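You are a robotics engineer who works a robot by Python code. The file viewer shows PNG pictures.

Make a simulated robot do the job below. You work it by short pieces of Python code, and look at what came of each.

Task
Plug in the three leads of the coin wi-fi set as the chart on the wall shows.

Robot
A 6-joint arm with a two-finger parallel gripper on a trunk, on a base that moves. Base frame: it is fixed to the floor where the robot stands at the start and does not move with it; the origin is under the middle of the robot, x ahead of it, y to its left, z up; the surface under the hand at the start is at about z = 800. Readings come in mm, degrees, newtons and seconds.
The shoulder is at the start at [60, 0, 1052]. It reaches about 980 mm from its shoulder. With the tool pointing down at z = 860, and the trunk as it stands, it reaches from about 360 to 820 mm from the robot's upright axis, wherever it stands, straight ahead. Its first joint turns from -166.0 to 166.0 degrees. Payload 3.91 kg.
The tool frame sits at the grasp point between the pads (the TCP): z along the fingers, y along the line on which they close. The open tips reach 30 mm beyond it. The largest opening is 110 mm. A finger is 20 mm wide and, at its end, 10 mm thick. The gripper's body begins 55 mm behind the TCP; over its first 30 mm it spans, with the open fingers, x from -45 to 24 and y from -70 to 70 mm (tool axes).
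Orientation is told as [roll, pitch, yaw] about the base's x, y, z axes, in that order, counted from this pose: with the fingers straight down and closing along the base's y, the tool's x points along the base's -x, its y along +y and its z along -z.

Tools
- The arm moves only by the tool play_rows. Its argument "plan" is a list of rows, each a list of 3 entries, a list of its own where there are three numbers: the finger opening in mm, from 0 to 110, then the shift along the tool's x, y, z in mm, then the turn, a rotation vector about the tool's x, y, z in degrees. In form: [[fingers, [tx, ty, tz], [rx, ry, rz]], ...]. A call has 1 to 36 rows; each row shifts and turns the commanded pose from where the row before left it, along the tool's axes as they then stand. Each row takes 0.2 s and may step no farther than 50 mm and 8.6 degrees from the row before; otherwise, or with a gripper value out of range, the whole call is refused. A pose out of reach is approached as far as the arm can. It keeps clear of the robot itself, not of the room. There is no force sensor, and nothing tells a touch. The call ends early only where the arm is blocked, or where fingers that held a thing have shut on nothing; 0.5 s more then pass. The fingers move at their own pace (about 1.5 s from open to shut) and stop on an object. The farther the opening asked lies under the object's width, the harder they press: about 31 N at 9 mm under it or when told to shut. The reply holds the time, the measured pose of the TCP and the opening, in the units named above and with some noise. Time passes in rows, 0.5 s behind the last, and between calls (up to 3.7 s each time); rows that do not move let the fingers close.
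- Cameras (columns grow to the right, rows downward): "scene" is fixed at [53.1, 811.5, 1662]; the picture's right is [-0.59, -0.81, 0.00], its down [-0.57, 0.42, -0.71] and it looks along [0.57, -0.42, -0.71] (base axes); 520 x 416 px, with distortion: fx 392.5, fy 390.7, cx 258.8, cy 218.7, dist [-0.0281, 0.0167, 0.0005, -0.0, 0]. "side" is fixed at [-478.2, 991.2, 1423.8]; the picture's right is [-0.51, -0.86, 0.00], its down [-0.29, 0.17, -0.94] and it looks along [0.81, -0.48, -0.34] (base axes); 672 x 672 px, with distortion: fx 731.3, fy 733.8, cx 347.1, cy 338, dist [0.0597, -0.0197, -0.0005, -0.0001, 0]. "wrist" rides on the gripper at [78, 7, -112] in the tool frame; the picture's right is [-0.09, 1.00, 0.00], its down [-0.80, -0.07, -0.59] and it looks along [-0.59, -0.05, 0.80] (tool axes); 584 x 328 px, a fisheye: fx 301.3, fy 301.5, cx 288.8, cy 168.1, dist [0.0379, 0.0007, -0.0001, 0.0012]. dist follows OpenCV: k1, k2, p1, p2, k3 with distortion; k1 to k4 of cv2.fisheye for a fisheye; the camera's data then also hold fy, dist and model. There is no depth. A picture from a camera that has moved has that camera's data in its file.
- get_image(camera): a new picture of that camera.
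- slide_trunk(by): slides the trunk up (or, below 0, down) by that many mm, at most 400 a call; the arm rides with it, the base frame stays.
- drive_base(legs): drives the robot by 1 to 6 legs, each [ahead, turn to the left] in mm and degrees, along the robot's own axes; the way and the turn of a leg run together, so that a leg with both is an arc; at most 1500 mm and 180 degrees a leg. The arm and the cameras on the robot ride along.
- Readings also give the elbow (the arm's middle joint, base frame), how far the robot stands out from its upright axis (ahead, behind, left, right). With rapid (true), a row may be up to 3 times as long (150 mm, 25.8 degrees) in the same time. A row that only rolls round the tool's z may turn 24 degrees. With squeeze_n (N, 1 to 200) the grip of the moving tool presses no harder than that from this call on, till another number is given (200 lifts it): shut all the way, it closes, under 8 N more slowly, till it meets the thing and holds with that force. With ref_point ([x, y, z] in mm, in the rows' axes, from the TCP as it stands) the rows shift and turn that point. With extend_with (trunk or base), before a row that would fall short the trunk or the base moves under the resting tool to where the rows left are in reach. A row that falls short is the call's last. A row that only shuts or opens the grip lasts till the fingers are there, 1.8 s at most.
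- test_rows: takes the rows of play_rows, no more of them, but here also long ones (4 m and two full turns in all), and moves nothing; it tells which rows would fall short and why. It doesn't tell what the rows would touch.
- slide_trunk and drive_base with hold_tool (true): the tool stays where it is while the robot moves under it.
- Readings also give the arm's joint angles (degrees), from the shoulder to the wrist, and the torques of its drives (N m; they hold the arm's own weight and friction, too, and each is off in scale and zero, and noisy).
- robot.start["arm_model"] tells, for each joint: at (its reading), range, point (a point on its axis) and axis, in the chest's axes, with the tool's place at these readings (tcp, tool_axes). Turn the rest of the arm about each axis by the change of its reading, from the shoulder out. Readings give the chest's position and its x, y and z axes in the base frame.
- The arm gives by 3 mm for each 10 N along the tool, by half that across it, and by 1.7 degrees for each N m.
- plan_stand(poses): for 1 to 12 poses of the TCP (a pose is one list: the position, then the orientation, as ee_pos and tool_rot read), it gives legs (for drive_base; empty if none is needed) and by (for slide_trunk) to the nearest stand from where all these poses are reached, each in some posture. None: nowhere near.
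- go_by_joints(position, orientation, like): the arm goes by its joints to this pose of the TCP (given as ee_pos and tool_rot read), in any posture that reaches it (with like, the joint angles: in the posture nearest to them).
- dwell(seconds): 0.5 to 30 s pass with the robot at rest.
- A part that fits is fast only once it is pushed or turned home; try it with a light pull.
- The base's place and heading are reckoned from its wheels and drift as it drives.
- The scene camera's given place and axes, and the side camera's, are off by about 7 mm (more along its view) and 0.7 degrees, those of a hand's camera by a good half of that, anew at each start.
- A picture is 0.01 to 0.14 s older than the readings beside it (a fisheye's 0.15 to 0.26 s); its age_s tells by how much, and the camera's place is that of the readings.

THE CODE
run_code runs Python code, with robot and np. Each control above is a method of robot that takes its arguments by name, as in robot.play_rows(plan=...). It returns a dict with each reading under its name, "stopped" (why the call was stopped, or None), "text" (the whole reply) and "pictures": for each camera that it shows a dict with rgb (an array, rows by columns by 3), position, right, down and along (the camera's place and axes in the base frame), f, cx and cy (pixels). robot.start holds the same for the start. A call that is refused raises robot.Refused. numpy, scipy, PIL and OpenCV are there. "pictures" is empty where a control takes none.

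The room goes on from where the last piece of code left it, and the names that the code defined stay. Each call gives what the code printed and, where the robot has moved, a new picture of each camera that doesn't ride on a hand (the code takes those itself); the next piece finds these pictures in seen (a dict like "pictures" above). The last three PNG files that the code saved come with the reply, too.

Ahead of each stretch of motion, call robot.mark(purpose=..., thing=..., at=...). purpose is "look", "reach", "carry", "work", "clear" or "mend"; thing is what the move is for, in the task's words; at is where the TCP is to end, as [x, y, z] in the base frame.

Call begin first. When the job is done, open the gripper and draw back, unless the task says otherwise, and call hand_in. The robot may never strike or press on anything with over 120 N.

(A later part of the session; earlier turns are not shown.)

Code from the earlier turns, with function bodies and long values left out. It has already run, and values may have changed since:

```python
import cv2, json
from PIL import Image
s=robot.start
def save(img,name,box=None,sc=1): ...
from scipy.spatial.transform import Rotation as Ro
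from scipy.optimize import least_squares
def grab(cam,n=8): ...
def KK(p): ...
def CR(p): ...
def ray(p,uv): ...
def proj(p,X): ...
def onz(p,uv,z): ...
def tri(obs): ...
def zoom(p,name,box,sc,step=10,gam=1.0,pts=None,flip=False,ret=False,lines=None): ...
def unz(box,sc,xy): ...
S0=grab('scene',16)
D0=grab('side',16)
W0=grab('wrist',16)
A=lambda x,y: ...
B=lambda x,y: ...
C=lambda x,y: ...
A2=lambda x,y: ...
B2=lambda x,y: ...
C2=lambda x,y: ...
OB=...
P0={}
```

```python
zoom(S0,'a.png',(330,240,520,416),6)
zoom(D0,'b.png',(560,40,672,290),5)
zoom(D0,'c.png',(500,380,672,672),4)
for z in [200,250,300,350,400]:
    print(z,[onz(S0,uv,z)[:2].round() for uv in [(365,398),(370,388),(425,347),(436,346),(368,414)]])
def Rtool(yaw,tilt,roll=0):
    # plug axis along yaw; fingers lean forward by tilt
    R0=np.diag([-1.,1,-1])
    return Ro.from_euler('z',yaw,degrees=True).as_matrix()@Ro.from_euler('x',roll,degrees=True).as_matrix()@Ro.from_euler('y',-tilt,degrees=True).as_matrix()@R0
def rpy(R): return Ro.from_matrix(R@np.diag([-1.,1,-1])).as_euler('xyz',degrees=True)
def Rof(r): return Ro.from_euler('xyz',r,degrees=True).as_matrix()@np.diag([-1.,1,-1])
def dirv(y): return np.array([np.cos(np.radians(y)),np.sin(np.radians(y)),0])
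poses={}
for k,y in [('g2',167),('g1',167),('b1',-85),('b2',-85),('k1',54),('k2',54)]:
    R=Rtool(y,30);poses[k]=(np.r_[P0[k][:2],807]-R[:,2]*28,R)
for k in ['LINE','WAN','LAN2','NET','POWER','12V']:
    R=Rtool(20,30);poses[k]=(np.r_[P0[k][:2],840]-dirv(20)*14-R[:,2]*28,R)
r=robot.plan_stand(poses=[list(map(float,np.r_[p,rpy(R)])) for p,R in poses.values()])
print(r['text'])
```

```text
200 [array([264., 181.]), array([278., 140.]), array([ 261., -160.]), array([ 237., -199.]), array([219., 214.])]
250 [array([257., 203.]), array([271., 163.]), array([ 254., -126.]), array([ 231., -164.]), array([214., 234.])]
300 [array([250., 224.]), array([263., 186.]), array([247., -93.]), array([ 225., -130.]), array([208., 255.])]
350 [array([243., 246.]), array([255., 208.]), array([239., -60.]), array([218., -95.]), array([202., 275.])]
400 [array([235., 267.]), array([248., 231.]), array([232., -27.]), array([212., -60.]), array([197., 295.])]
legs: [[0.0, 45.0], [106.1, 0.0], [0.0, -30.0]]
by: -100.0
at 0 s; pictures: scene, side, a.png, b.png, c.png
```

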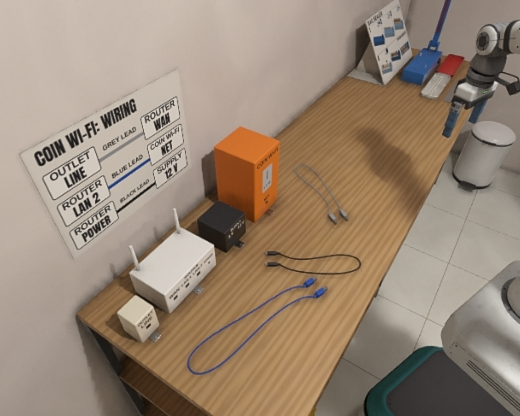

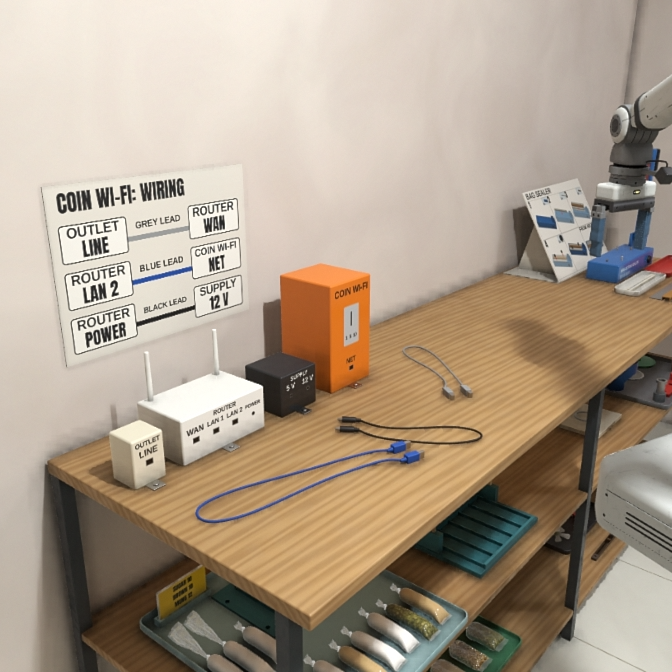

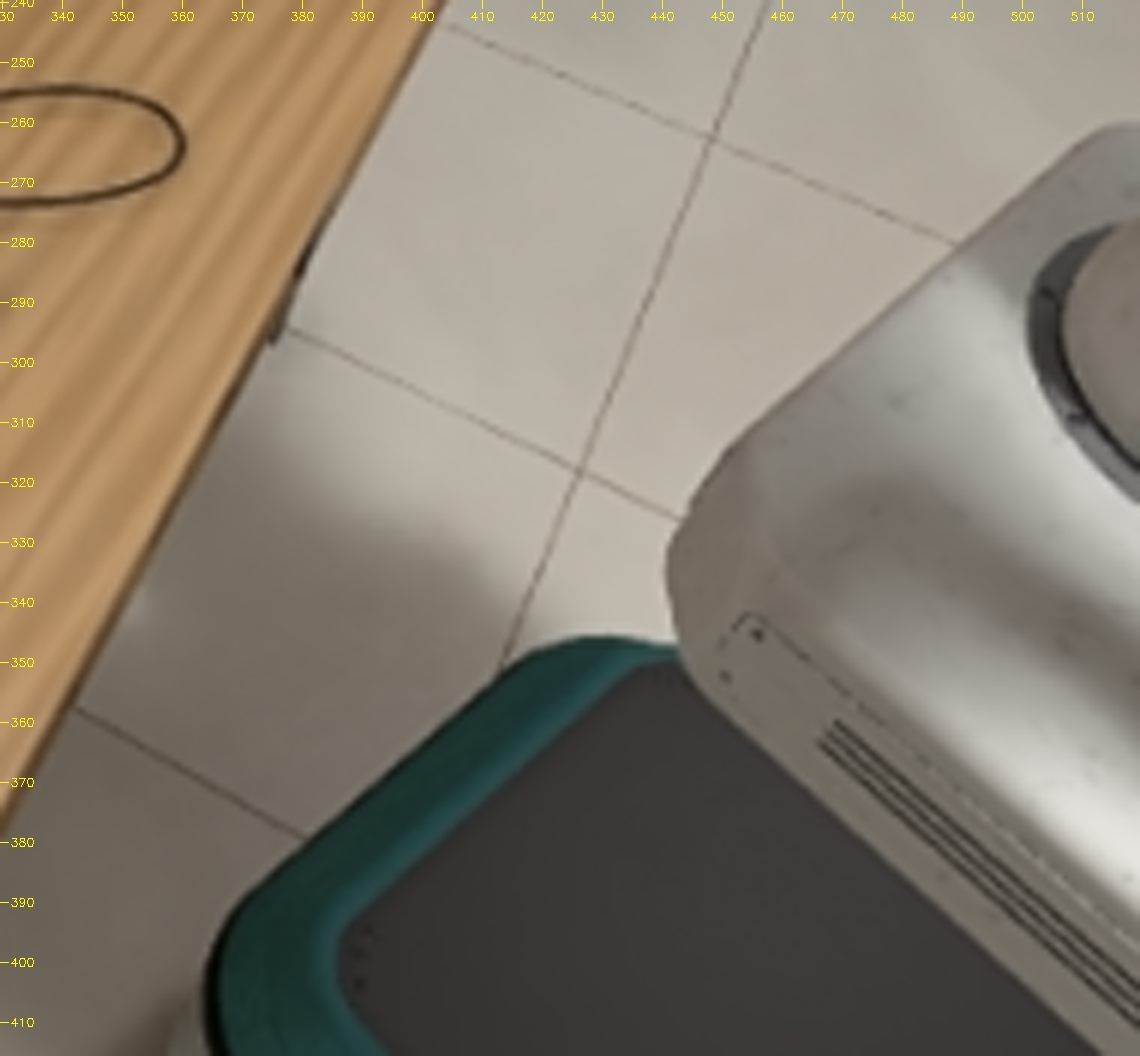

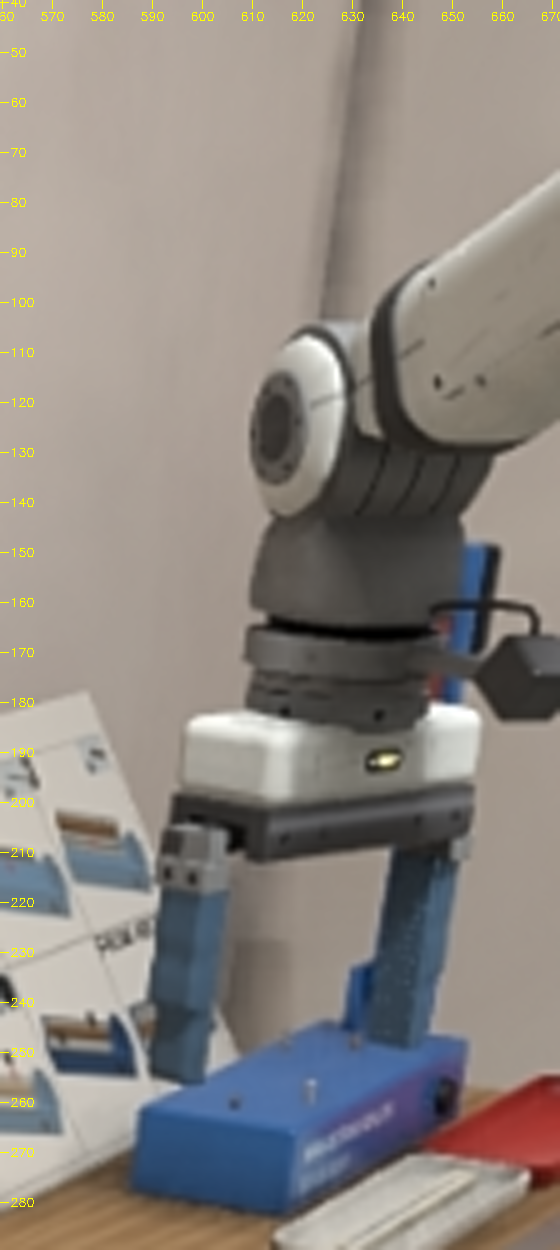

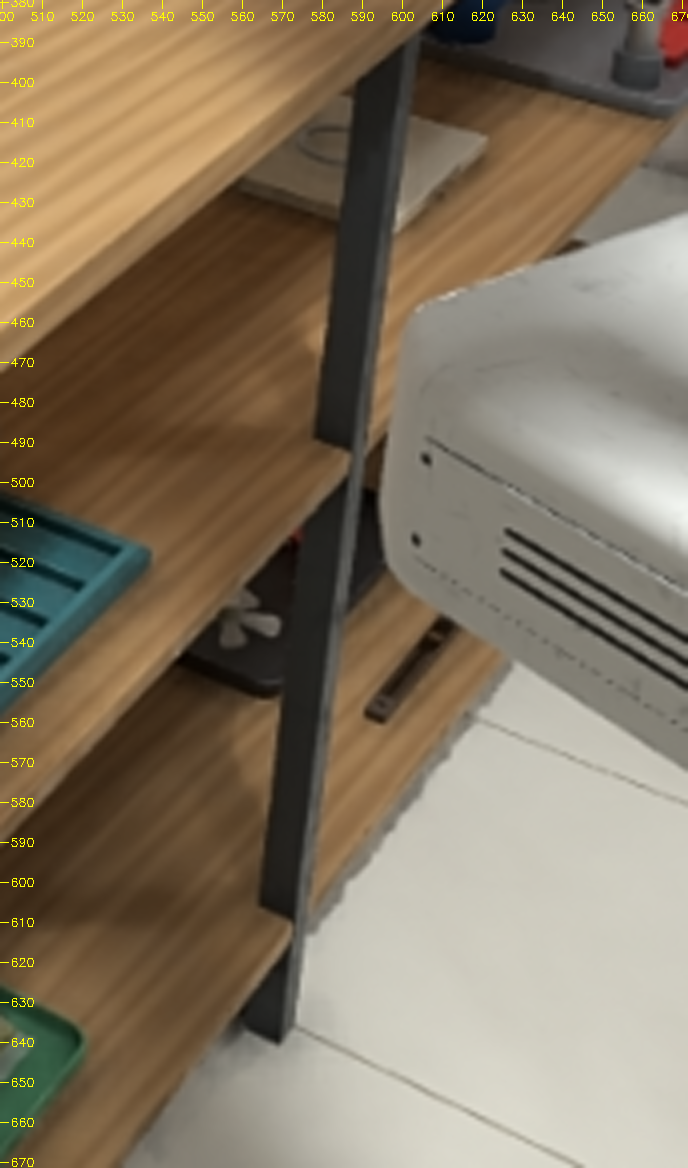

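```python
def pert(p,v):
    q=dict(p);R=Ro.from_rotvec(np.radians(v[3:6])).as_matrix()@CR(p)
    q['position']=p['position']+v[:3];q['right'],q['down'],q['along']=R.T
    return q
keys=[k for k in OB if k not in('k1t','k2t')]
cams=[S0,D0,W0]
def ci(p): return [i for i,c in enumerate(cams) if c is p][0]
def res(v):
    cs=[pert(c,v[6*i:6*i+6]) for i,c in enumerate(cams)]
    X=dict(zip(keys,v[19:].reshape(-1,3)));zt=v[18]
    r=[]
    for k in keys:
        for p,uv in OB[k]: r+=list((proj(cs[ci(p)],X[k])-uv)/0.4)
    for i,(a,b) in enumerate([(6,.5),(6,.5),(3,.3)]):
        r+=list(v[6*i:6*i+3]/a)+list(v[6*i+3:6*i+6]/b)
    for k in ['r_bl','r_br','c_bl','c_br']: r.append((X[k][2]-zt)/1.)
    r.append((zt-800)/3)
    for a,b in [('r_tl','r_bl'),('r_tr','r_br'),('c_tl','c_bl'),('c_tr','c_br')]: r+=list((X[a]-X[b])[:2]/1.5)
    for a,b in [('g1','b1'),('g2','b2'),('WAN','POWER'),('c_tl','c_tr'),('c_tr','c_trb')]: r.append((X[a]-X[b])[2]/1.)
    return np.array(r)
v0=np.r_[np.zeros(18),800,np.concatenate([P0[k] for k in keys])]
o=least_squares(res,v0,loss='soft_l1')
print(o.x[:18].reshape(3,6),o.x[18],np.std(o.fun))
P1=dict(zip(keys,o.x[19:].reshape(-1,3)))
for k in keys: print(k,P1[k])
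cor={'scene':o.x[:6],'side':o.x[6:12]}
S0c=pert(S0,cor['scene']);D0c=pert(D0,cor['side']);W0c=pert(W0,o.x[12:18])
e=[onz(D0c,uv,800) for uv in [(307,616),(672,337)]]+[onz(S0c,uv,800) for uv in [(330,372),(402,240)]]
print(e)
def length(p,pts): 
    X=np.array([onz(p,u,803) for u in pts]);return np.linalg.norm(np.diff(X,axis=0),axis=1).sum(),X[:,:2].round()
print(length(S0c,[B2(*x)[1] for x in [(748,562),(740,505),(690,440),(610,378),(560,335),(538,297),(553,274),(585,267),(625,280),(680,330),(740,420),(812,538)]]))
print(length(S0c,[B2(*x)[1] for x in [(430,798),(500,824),(570,835),(700,822),(820,810),(900,825),(932,865),(900,903),(800,923),(620,917),(520,898),(432,865)]]))
zoom(W0,'a.png',(110,100,250,230),8);zoom(W0,'b.png',(380,80,510,210),8)
```

```text
[[ 2.07  0.41 -2.18  0.15  0.88 -0.04]
 [ 3.05  1.8  -1.27  0.1   0.24  0.26]
 [-1.27 -0.54  1.95 -0.21 -0.21  0.33]] 799.1536391037256 0.9479940242731532
LINE [569.49 747.32 837.38]
WAN [603.01 659.38 836.5 ]
LAN1 [618.03 618.52 836.76]
LAN2 [632.16 578.05 837.56]
POWER [648.85 536.32 836.45]
NET [748.07 271.88 835.83]
12V [700.19 398.92 835.81]
5V [682.2  443.43 837.14]
r_tl [595.24 685.05 879.06]
r_tr [658.26 511.57 880.44]
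r_bl [594.83 685.72 798.95]
r_br [657.85 511.76 799.27]
c_tl [ 725.89  332.02 1023.2 ]
c_tr [ 771.41  212.81 1023.46]
c_bl [726.7  331.88 798.68]
c_br [771.57 213.21 799.62]
c_trb [ 876.51  272.95 1030.45]
c_scr [734.74 267.22 799.83]
s_scr [679.77 416.23 800.51]
slot [748.27 271.89 943.88]
g1 [602.93 129.82 805.3 ]
g2 [593.7   90.54 804.55]
g1t [579.2  135.06 802.37]
g2t [569.91  95.71 802.05]
k1 [598.33 364.68 802.46]
k2 [566.73 387.86 802.26]
b1 [459.53 346.28 805.66]
b2 [419.72 344.96 805.25]
b1t [462.49 320.25 801.64]
b2t [422.59 318.88 801.37]
[array([172.46, 671.78, 800.  ]), array([ 594.28, -551.12,  800.  ]), array([250.89, 465.99, 800.  ]), array([414.73,  23.97, 800.  ])]
(np.float64(547.5252024313176), array([[619., 123.],
       [653.,  97.],
       [707.,  84.],
       [772.,  85.],
       [818.,  83.],
       [852.,  71.],
       [863.,  50.],
       [857.,  30.],
       [834.,  19.],
       [781.,  24.],
       [703.,  50.],
       [613.,  84.]]))
(np.float64(497.10810129055574), array([[591., 354.],
       [559., 337.],
       [535., 315.],
       [506., 260.],
       [478., 210.],
       [450., 186.],
       [424., 191.],
       [418., 219.],
       [436., 263.],
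       [486., 327.],
       [521., 356.],
       [559., 377.]]))
at 0 s; pictures: a.png, b.png
```

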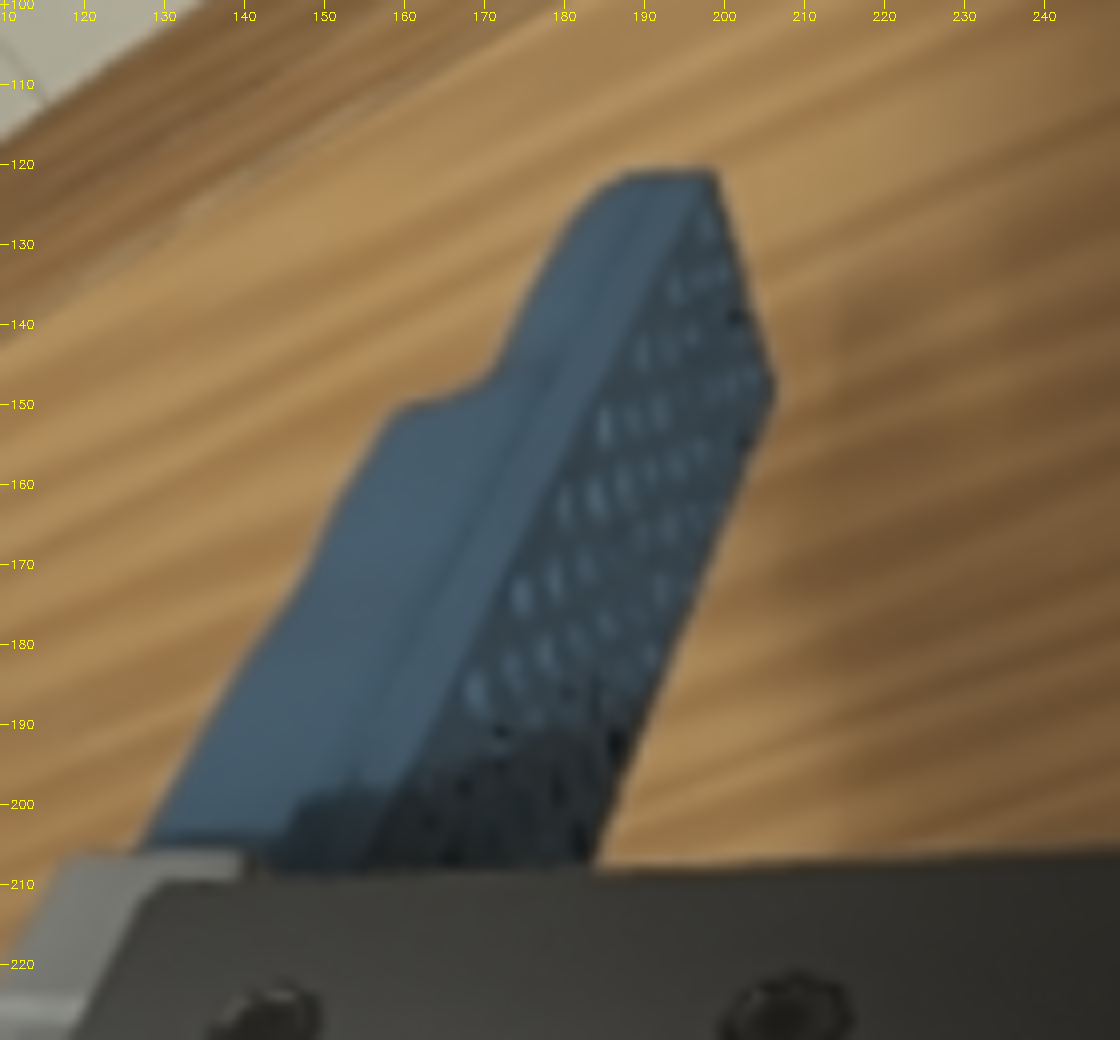

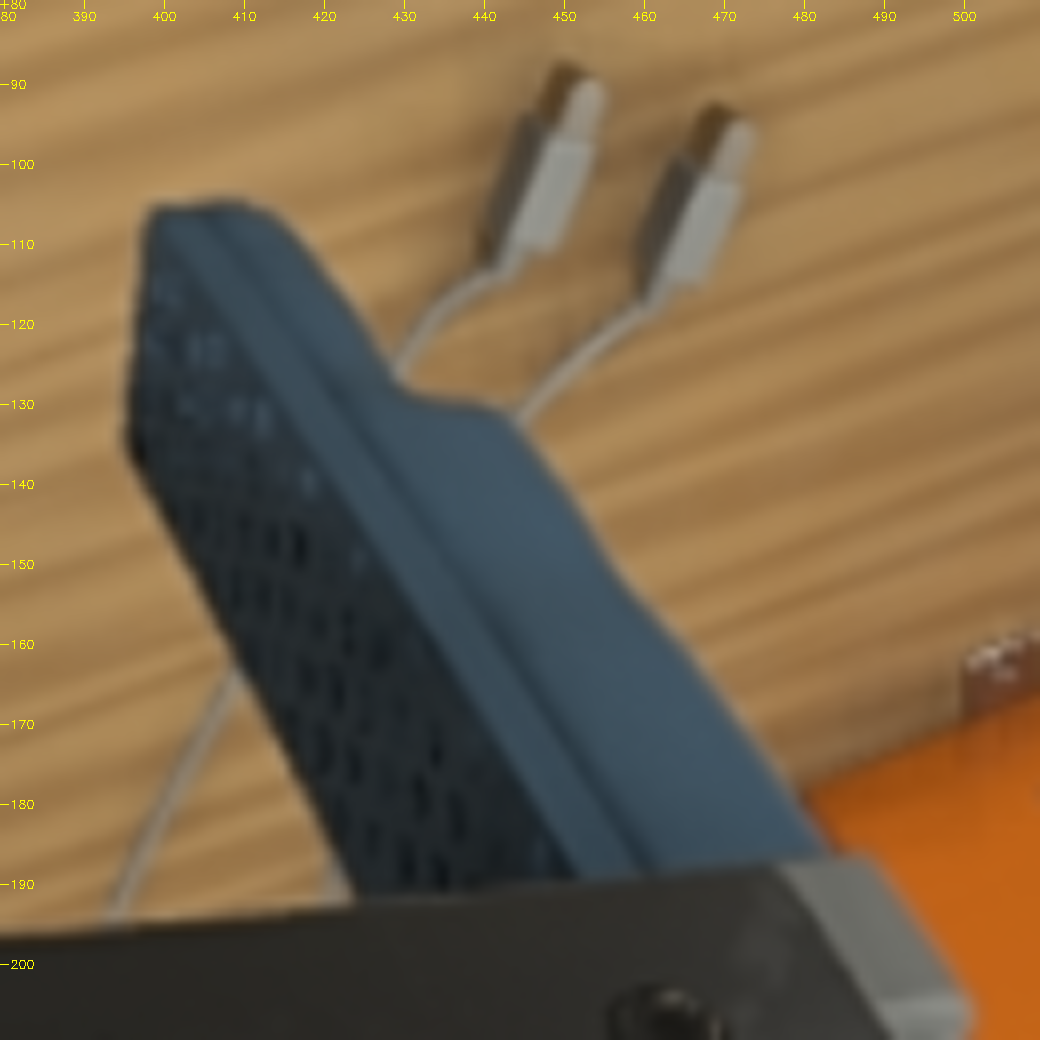

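```python
print(tri([(S0c,np.array([455.5,344.5])),(D0c,np.array([606.,494]))]))
ee=np.array(s['ee_pos']);R0=Rof([0,0,0])
for X,uv in [((10,-55,30),(198.8,120.8)),((-10,-55,30),(206.6,147.8)),((10,55,30),(398,105.2)),((-10,55,30),(395,134.8))]:
    print(proj(W0,ee+R0@X),uv)
def row(pa,Ra,pb,Rb,g):
    return [float(g),[float(x) for x in Ra.T@(pb-pa)],[float(x) for x in np.degrees(Ro.from_matrix(Ra.T@Rb).as_rotvec())]]
R=Rtool(20,30)
for f in [0,.15,.3,.45,.6]:
    X=P1['WAN']*(1-f)+P1['LINE']*f;p=X-dirv(20)*14-R[:,2]*28
    print(f,np.linalg.norm(p-R[:,2]*205-[60,0,1052]),robot.test_rows(plan=[row(ee,R0,p,R,110)])['text'])
poses={}
for k,y in [('g1',167),('b1',-84),('b2',-84),('k1',54),('k2',54)]:
    R=Rtool(y,30);poses[k]=(np.r_[P1[k][:2],807]-R[:,2]*28,R)
for k in ['LINE','WAN','LAN2','NET','POWER','12V']:
    R=Rtool(20,30);poses[k]=(np.r_[P1[k][:2],838]-dirv(20)*4-R[:,2]*28,R)
print(robot.plan_stand(poses=[list(map(float,np.r_[p,rpy(R)])) for p,R in poses.values()])['text'])
```

```text
(array([119.8 , 223.93, 857.77]), [array([ 0., -0.]), array([-0.,  0.])])
[185.37 121.64] (198.8, 120.8)
[194.57 152.37] (206.6, 147.8)
[391.99 105.09] (398, 105.2)
[388.84 137.8 ] (395, 134.8)
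0 744.8582745795089 every row is in reach
0.15 752.9952915507043 every row is in reach
0.3 761.3071739082769 every row is in reach
0.45 769.7882572822183 every row is in reach
0.6 778.4330113206222 every row is in reach
legs: [[0.0, 45.0], [106.1, 0.0], [0.0, -30.0]]
by: 0.0
at 0 s; pictures: scene, side
```

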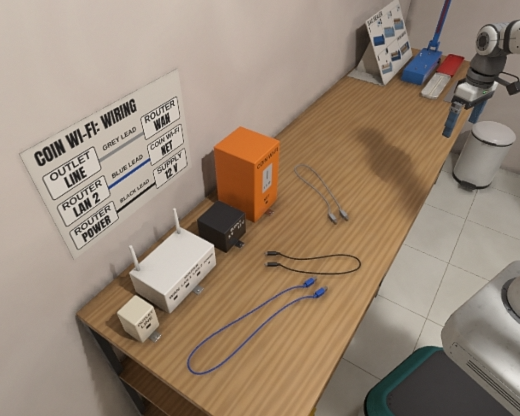

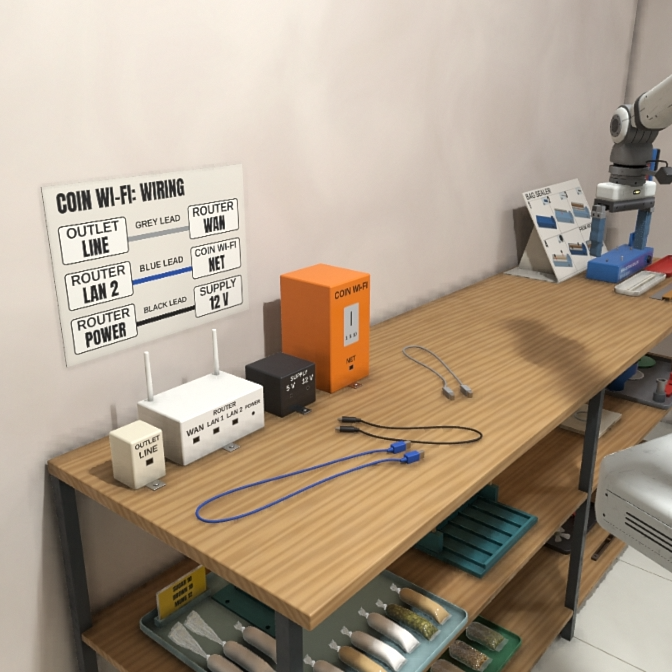

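```python
robot.mark(purpose='reach',thing='grey lead',at=[553,44,1122])
r=robot.drive_base(legs=[[0,45],[70,-25]])
print(r['text'])
LOG=[]
def snap(r,name,n=6):
    p=grab('wrist',n);p['r']=r;p['name']=name;LOG.append(p);return p
W1=snap(r,'start')
print({k:W1[k] for k in ['position','right','down','along','sd']})
zoom(W1,'a.png',(0,0,584,328),2,step=50)
```

```text
time_s: 4.2
ee_pos: [553.9, 47.2, 1123.1]
tool_rot: [-0.1, 0.0, 20.4]
opening: 109.7
joint angles: [21.9, 7.0, 0.0, 107.0, 0.0, 66.1, -21.9]
joint torques: [1.1, -13.26, -0.56, -6.41, 0.12, -0.07, -0.03]
elbow: [201.4, 56.7, 1443.6]
trunk travel left (down, up): [-477.0, 133.0]
robot x, y, heading: [60.5, 34.8, 20.4]
stands out: [520.0, 260.0, 274.0, 263.0]
chest position: [58.8, 38.3, 1051.8]
chest axes: [[0.9381, 0.3463, 0.0001], [-0.3463, 0.9381, 0.0002], [-0.0001, -0.0002, 1.0]]
{'position': array([ 479.5,   26.6, 1233.4]), 'right': array([-0.26,  0.96,  0.  ]), 'down': array([0.78, 0.21, 0.59]), 'along': array([ 0.57,  0.16, -0.81]), 'sd': array([0., 0., 0.])}
at 4 s; pictures: scene, side, a.png
```

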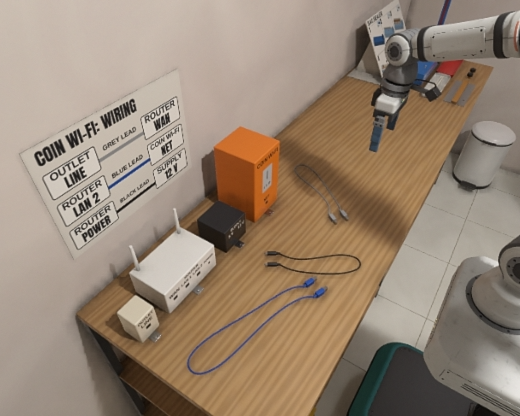

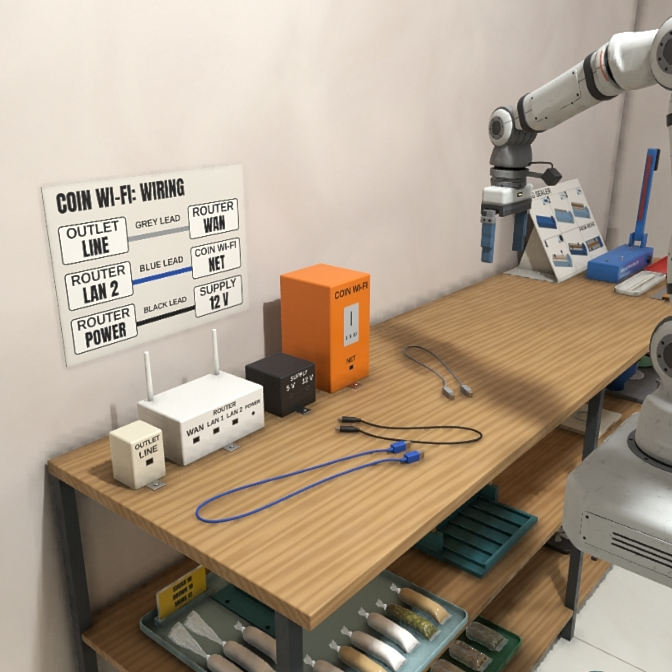

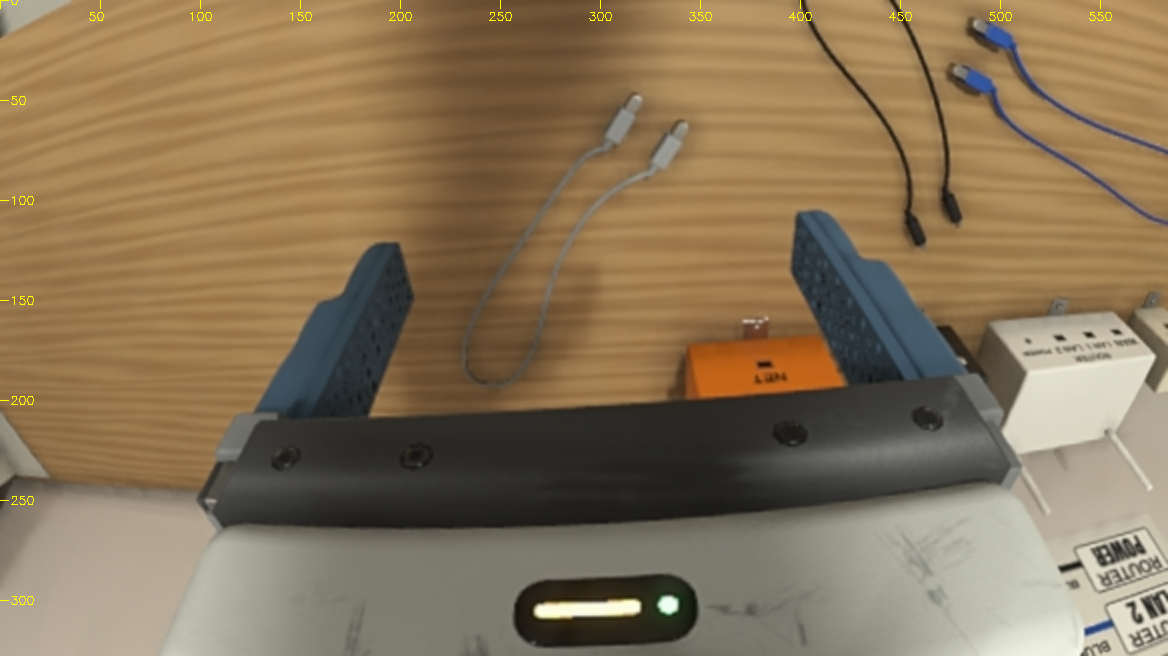

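```python
np.set_printoptions(precision=3)
am=s['arm_model']
CHp=np.array([58.8,37.5,1051.8]);CHR=Ro.from_euler('z',20.3,degrees=True).as_matrix()
def fk(q):
    R=np.eye(3);t=np.zeros(3)
    for i in range(7):
        a=np.array(am['axis'][i]);
        if not a.any(): continue
        a/=np.linalg.norm(a)
        Ri=Ro.from_rotvec(a*np.radians(q[i]-am['at'][i])).as_matrix();pt=np.array(am['point'][i])
        t=t+R@(pt-Ri@pt);R=R@Ri
    return CHp+CHR@(R@np.array(am['tcp'])+t),CHR@R@np.array(am['tool_axes']).T
def ik(p,R,q0):
    idx=[0,1,3,4,5,6]
    def f(v):
        q=np.zeros(7);q[idx]=v;a,b=fk(q)
        return np.r_[a-p,300*Ro.from_matrix(R.T@b).as_rotvec()]
    o=least_squares(f,np.array(q0)[idx]);q=np.zeros(7);q[idx]=o.x
    return q,np.linalg.norm(o.fun)
for rr,W in [(s,W0),(r,W1)]:
    Rt=Rof(rr['tool_rot']);print(Rt.T@(W['position']-rr['ee_pos']),(Rt.T@CR(W)).T.ravel())
a,b=fk(r['joint angles']);print(a,rpy(b));a,b=fk(am['at']);print(a,rpy(b))
ST={'p':np.array([553.8,46.8,1123.0]),'R':Rtool(20.3,0),'g':110,'q':r['joint angles'],'yaw':20.3,'tilt':0,'roll':0}
from scipy.interpolate import CubicSpline,PchipInterpolator
def path(wps,vmax=40,wmax=7.5,nmin=2):
    # wps: list of (pos,yaw,tilt[,roll]); smooth spline from the current commanded pose, eased at both ends
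    Q=np.array([np.r_[ST['p'],ST['yaw'],ST['tilt'],ST['roll']]]+[np.r_[w[0],w[1],w[2],w[3] if len(w)>3 else 0] for w in wps])
    cost=lambda d:np.maximum(np.linalg.norm(d[:,:3],axis=1)/vmax,np.linalg.norm(d[:,3:],axis=1)/wmax)+1e-9
    u=np.r_[0,np.cumsum(np.sqrt(cost(np.diff(Q,axis=0))))]
    sp=PchipInterpolator(u,Q);uu=np.linspace(0,u[-1],600);X=sp(uu)
    c=np.r_[0,np.cumsum(cost(np.diff(X,axis=0)))]
    n=nmin
    while True:
        k=np.arange(n)+.5;v=np.minimum(1,np.minimum(k,n-k)/2.5)
        if v.sum()>=c[-1]: break
        n+=1
    cs=np.cumsum(v)/v.sum()*c[-1]
    return sp(np.interp(cs,c,uu))
def mkrows(X,g):
    p,R=ST['p'],ST['R'];rows=[]
    for i,x in enumerate(X):
        Rb=Rtool(*x[3:6]);rows.append(row(p,R,x[:3],Rb,g[i] if hasattr(g,'__len__') else g));p,R=x[:3],Rb
    return rows
def check(X,g=30,every=3):
    q=ST['q']
    for i,x in enumerate(X):
        q,e=ik(x[:3],Rtool(*x[3:6]),q)
        if i%every==0 or i==len(X)-1: print(i,x.round(1),q.round(0),round(e,2))
    print(robot.test_rows(plan=mkrows(X,g))['text'])
def play(X,g=None,**kw):
    if g is None:g=ST['g']
    r=robot.play_rows(plan=mkrows(X,g),**kw)
    x=X[-1];ST.update(p=x[:3].copy(),R=Rtool(*x[3:6]),yaw=x[3],tilt=x[4],roll=x[5],g=g[-1] if hasattr(g,'__len__') else g,q=r['joint angles'])
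    r['cmd']=(ST['p'].copy(),ST['R'].copy())
    a,b=fk(r['joint angles'])
    print('t',r['time_s'],'stopped',r['stopped'],'rows',len(X),'open',r['opening'],'cmd',x.round(2),'\n meas-cmd',(np.array(r['ee_pos'])-x[:3]).round(2),np.degrees(Ro.from_matrix(Rof(r['tool_rot'])@ST['R'].T).as_rotvec()).round(2),'fk-cmd',(a-x[:3]).round(2),'\n q',r['joint angles'],'tq',r['joint torques'])
    return r
def tcp_for(tip,yaw,tilt): return np.array(tip,float)-Rtool(yaw,tilt)[:,2]*30
G=tcp_for([603,130,807],167,30);print(G)
X=path([(np.array([590,85,1020]),105,12),(G+[15,-3,75],167,30),(G,167,30)]);check(X)
```

```text
[  77.1      7.192 -109.888] [-0.089  0.996  0.002 -0.801 -0.07  -0.595 -0.592 -0.055  0.804]
[  76.914    6.433 -110.311] [-0.09   0.996 -0.003 -0.802 -0.075 -0.593 -0.591 -0.051  0.805]
[ 554.133   46.018 1123.48 ] [ 0.036  0.08  20.306]
[ 553.942   46.757 1123.2  ] [-0.006  0.    20.3  ]
[617.616 126.626 832.981]
0 [ 554.3   47.4 1121.6   21.8    0.1    0. ] [ 22.   7.   0. 107.   0.  66. -23.] 0.0
3 [ 560.8   54.9 1102.    40.8    2.     0. ] [ 21.   8.   0. 109.   1.  61. -42.] 0.0
6 [ 569.5   64.3 1077.    62.6    4.7    0. ] [ 21.  10.   0. 110.   5.  57. -66.] 0.0
9 [ 579.4   74.5 1049.2   84.4    8.2    0. ] [ 22.  14.   0. 110.  10.  55. -92.] 0.0
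12 [ 590.5   85.5 1018.5  106.    12.2    0. ] [  22.   20.    0.  108.   14.   57. -116.] 0.0
15 [603.9  97.4 990.7 127.3  17.6   0. ] [  21.   27.    0.  102.   15.   63. -137.] 0.0
18 [618.8 110.  962.3 148.4  23.9   0. ] [  19.   36.    0.   94.   13.   72. -154.] 0.0
21 [632.4 124.1 901.6 167.   30.    0. ] [  16.   47.    0.   85.    9.   77. -167.] 0.0
24 [617.6 126.6 833.  167.   30.    0. ] [  16.   52.    0.   88.    9.   69. -168.] 0.0
every row is in reach
at 4 s; pictures: scene, side
```

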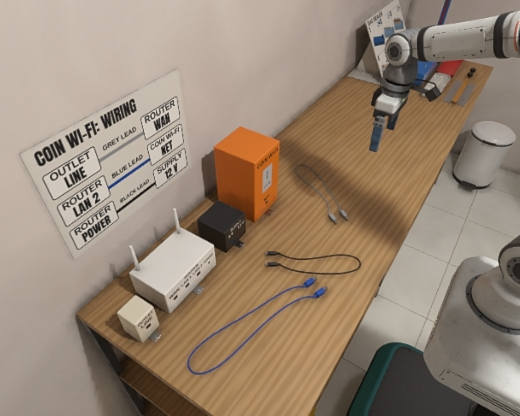

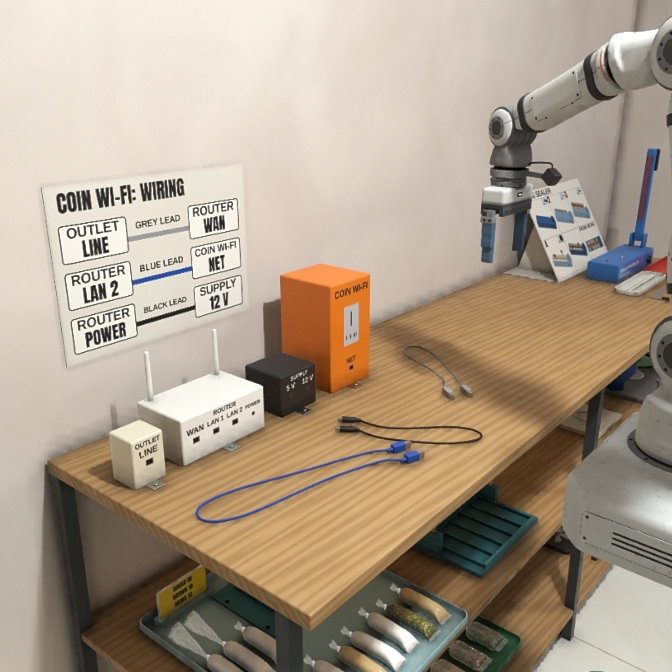

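```python
W1['r']['cmd']=(ST['p'].copy(),ST['R'].copy())
S1=grab('scene',6);D1=grab('side',6)
robot.mark(purpose='reach',thing='grey lead, first plug',at=[float(x) for x in G.round()])
X=path([(np.array([590,75,1000]),105,12)])
r=play(X,np.linspace(107,66,len(X)).round())
W2=snap(r,'mid');S2=grab('scene',6);D2=grab('side',6)
X=path([(G+[15,-3,70],167,30)])
r=play(X,34)
W3=snap(r,'hover');S3=grab('scene',6);D3=grab('side',6)
zoom(W2,'a.png',(0,0,584,328),2,step=50);zoom(W3,'b.png',(0,0,584,328),2,step=50)
for W in [W1,W2,W3]:
    p,Rt=W['r']['cmd'];print(Rt.T@(W['position']-p),(Rt.T@CR(W)).T.ravel())
```

```text
t 7.4 stopped None rows 14 open 66.0 cmd [ 590.   75. 1000.  105.   12.    0.] 
 meas-cmd [ 2.8  1.1 -0.3] [-0.07 -0.12 -0.42] fk-cmd [2.44 0.51 0.69] 
 q [23.1, 21.4, 0.0, 108.7, 14.1, 54.3, -116.3] tq [1.05, -16.65, -0.34, -5.76, 0.23, 0.15, -0.15]
t 10.2 stopped None rows 12 open 33.9 cmd [632.62 123.63 902.98 167.    30.     0.  ] 
 meas-cmd [-0.12 -0.23  0.92] [-0.15  0.14  0.1 ] fk-cmd [-0.9  -1.2  -0.52] 
 q [16.4, 46.8, 0.0, 85.0, 8.3, 77.4, -167.1] tq [0.62, -23.97, -0.52, -5.28, 0.07, 0.65, -0.01]
[  76.693    6.832 -110.4  ] [-0.089  0.996 -0.001 -0.802 -0.072 -0.593 -0.591 -0.052  0.805]
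[  77.845    4.093 -110.5  ] [-0.094  0.996  0.001 -0.801 -0.075 -0.594 -0.591 -0.057  0.804]
[  80.385    6.538 -111.096] [-0.089  0.996 -0.004 -0.8   -0.074 -0.595 -0.593 -0.05   0.803]
at 10 s; pictures: scene, side, a.png, b.png
```

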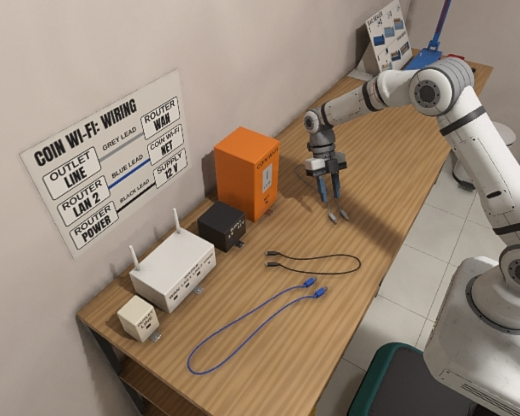

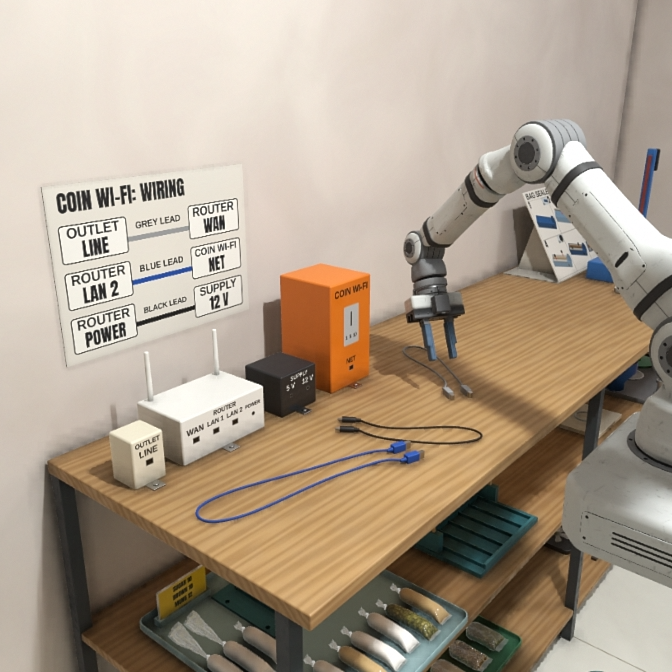

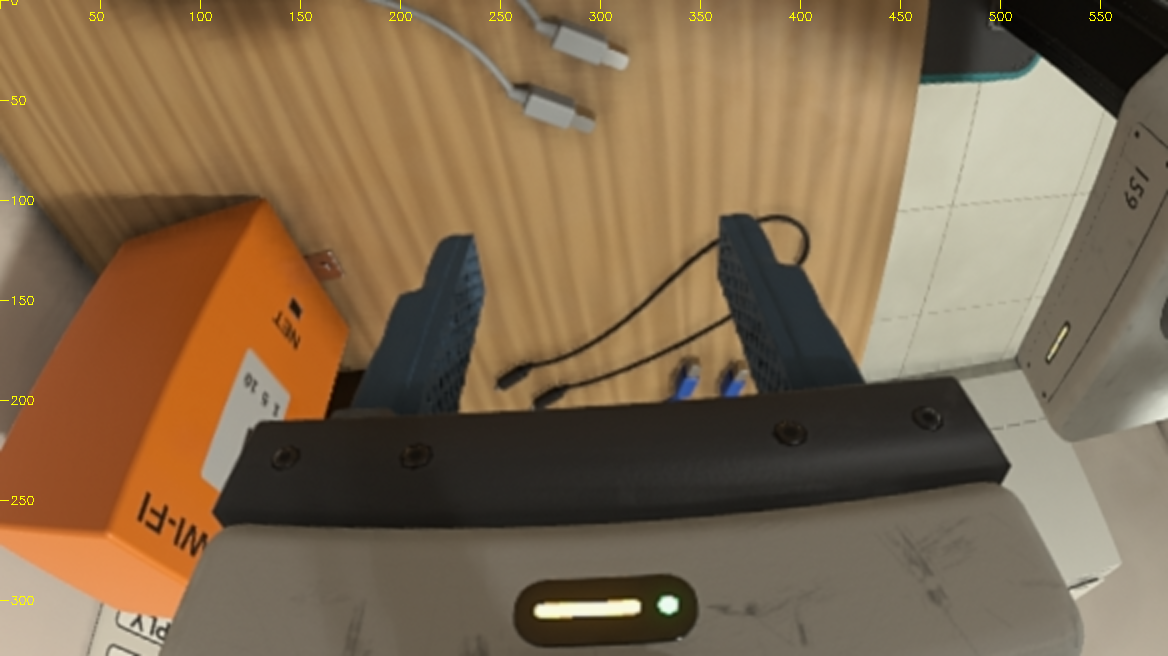

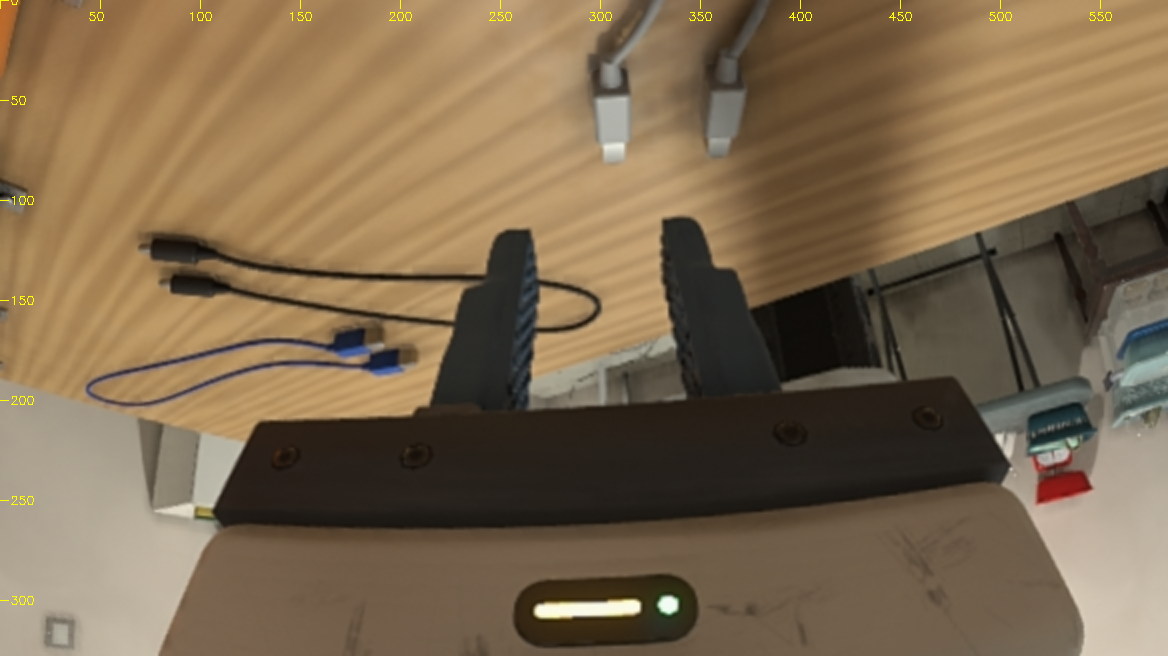

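```python
W3b=snap(r,'hover2',10)
print(W3b['position']-W3['position'],np.abs(W3b['img']-W3['img']).mean())
def mosaic(name,items,cols=3):
    ims=[zoom(p,None,b,sc,ret=True,**kw) for p,b,sc,kw in items]
    H=max(i.shape[0] for i in ims);W=max(i.shape[1] for i in ims)
    M=np.zeros((H*(-(-len(ims)//cols)),W*cols,3),np.uint8)
    for k,i in enumerate(ims): M[k//cols*H:k//cols*H+i.shape[0],k%cols*W:k%cols*W+i.shape[1]]=i
    Image.fromarray(M).save(name)
    def f(x,y):
        k=int(y//H)*cols+int(x//W);p,b,sc,kw=items[k]
        return p,unz((max(int(b[0]),0),max(int(b[1]),0)),sc,(x%W,y%H))
    return f
Ma=mosaic('a.png',[(W1,(290,35,360,105),8,{}),(W2,(250,2,320,72),8,{}),(W3b,(275,18,345,88),8,{}),(W3b,(330,18,400,88),8,{})],2)
g={'gam':.6}
Mb=mosaic('b.png',[(W1,(175,110,215,160),10,g),(W2,(210,108,250,158),10,g),(W3b,(240,105,280,155),10,g),(W1,(385,95,425,145),10,g),(W2,(350,98,390,148),10,g),(W3b,(320,100,360,150),10,g)],3)
Mc=mosaic('c.png',[(W1,(335,130,435,205),6,{}),(W2,(100,92,200,192),6,{}),(W1,(484,130,584,230),6,{}),(W1,(440,0,540,100),6,{})],2)
```

```text
[0. 0. 0.] 3.1827674
at 10 s; pictures: a.png, b.png, c.png
```

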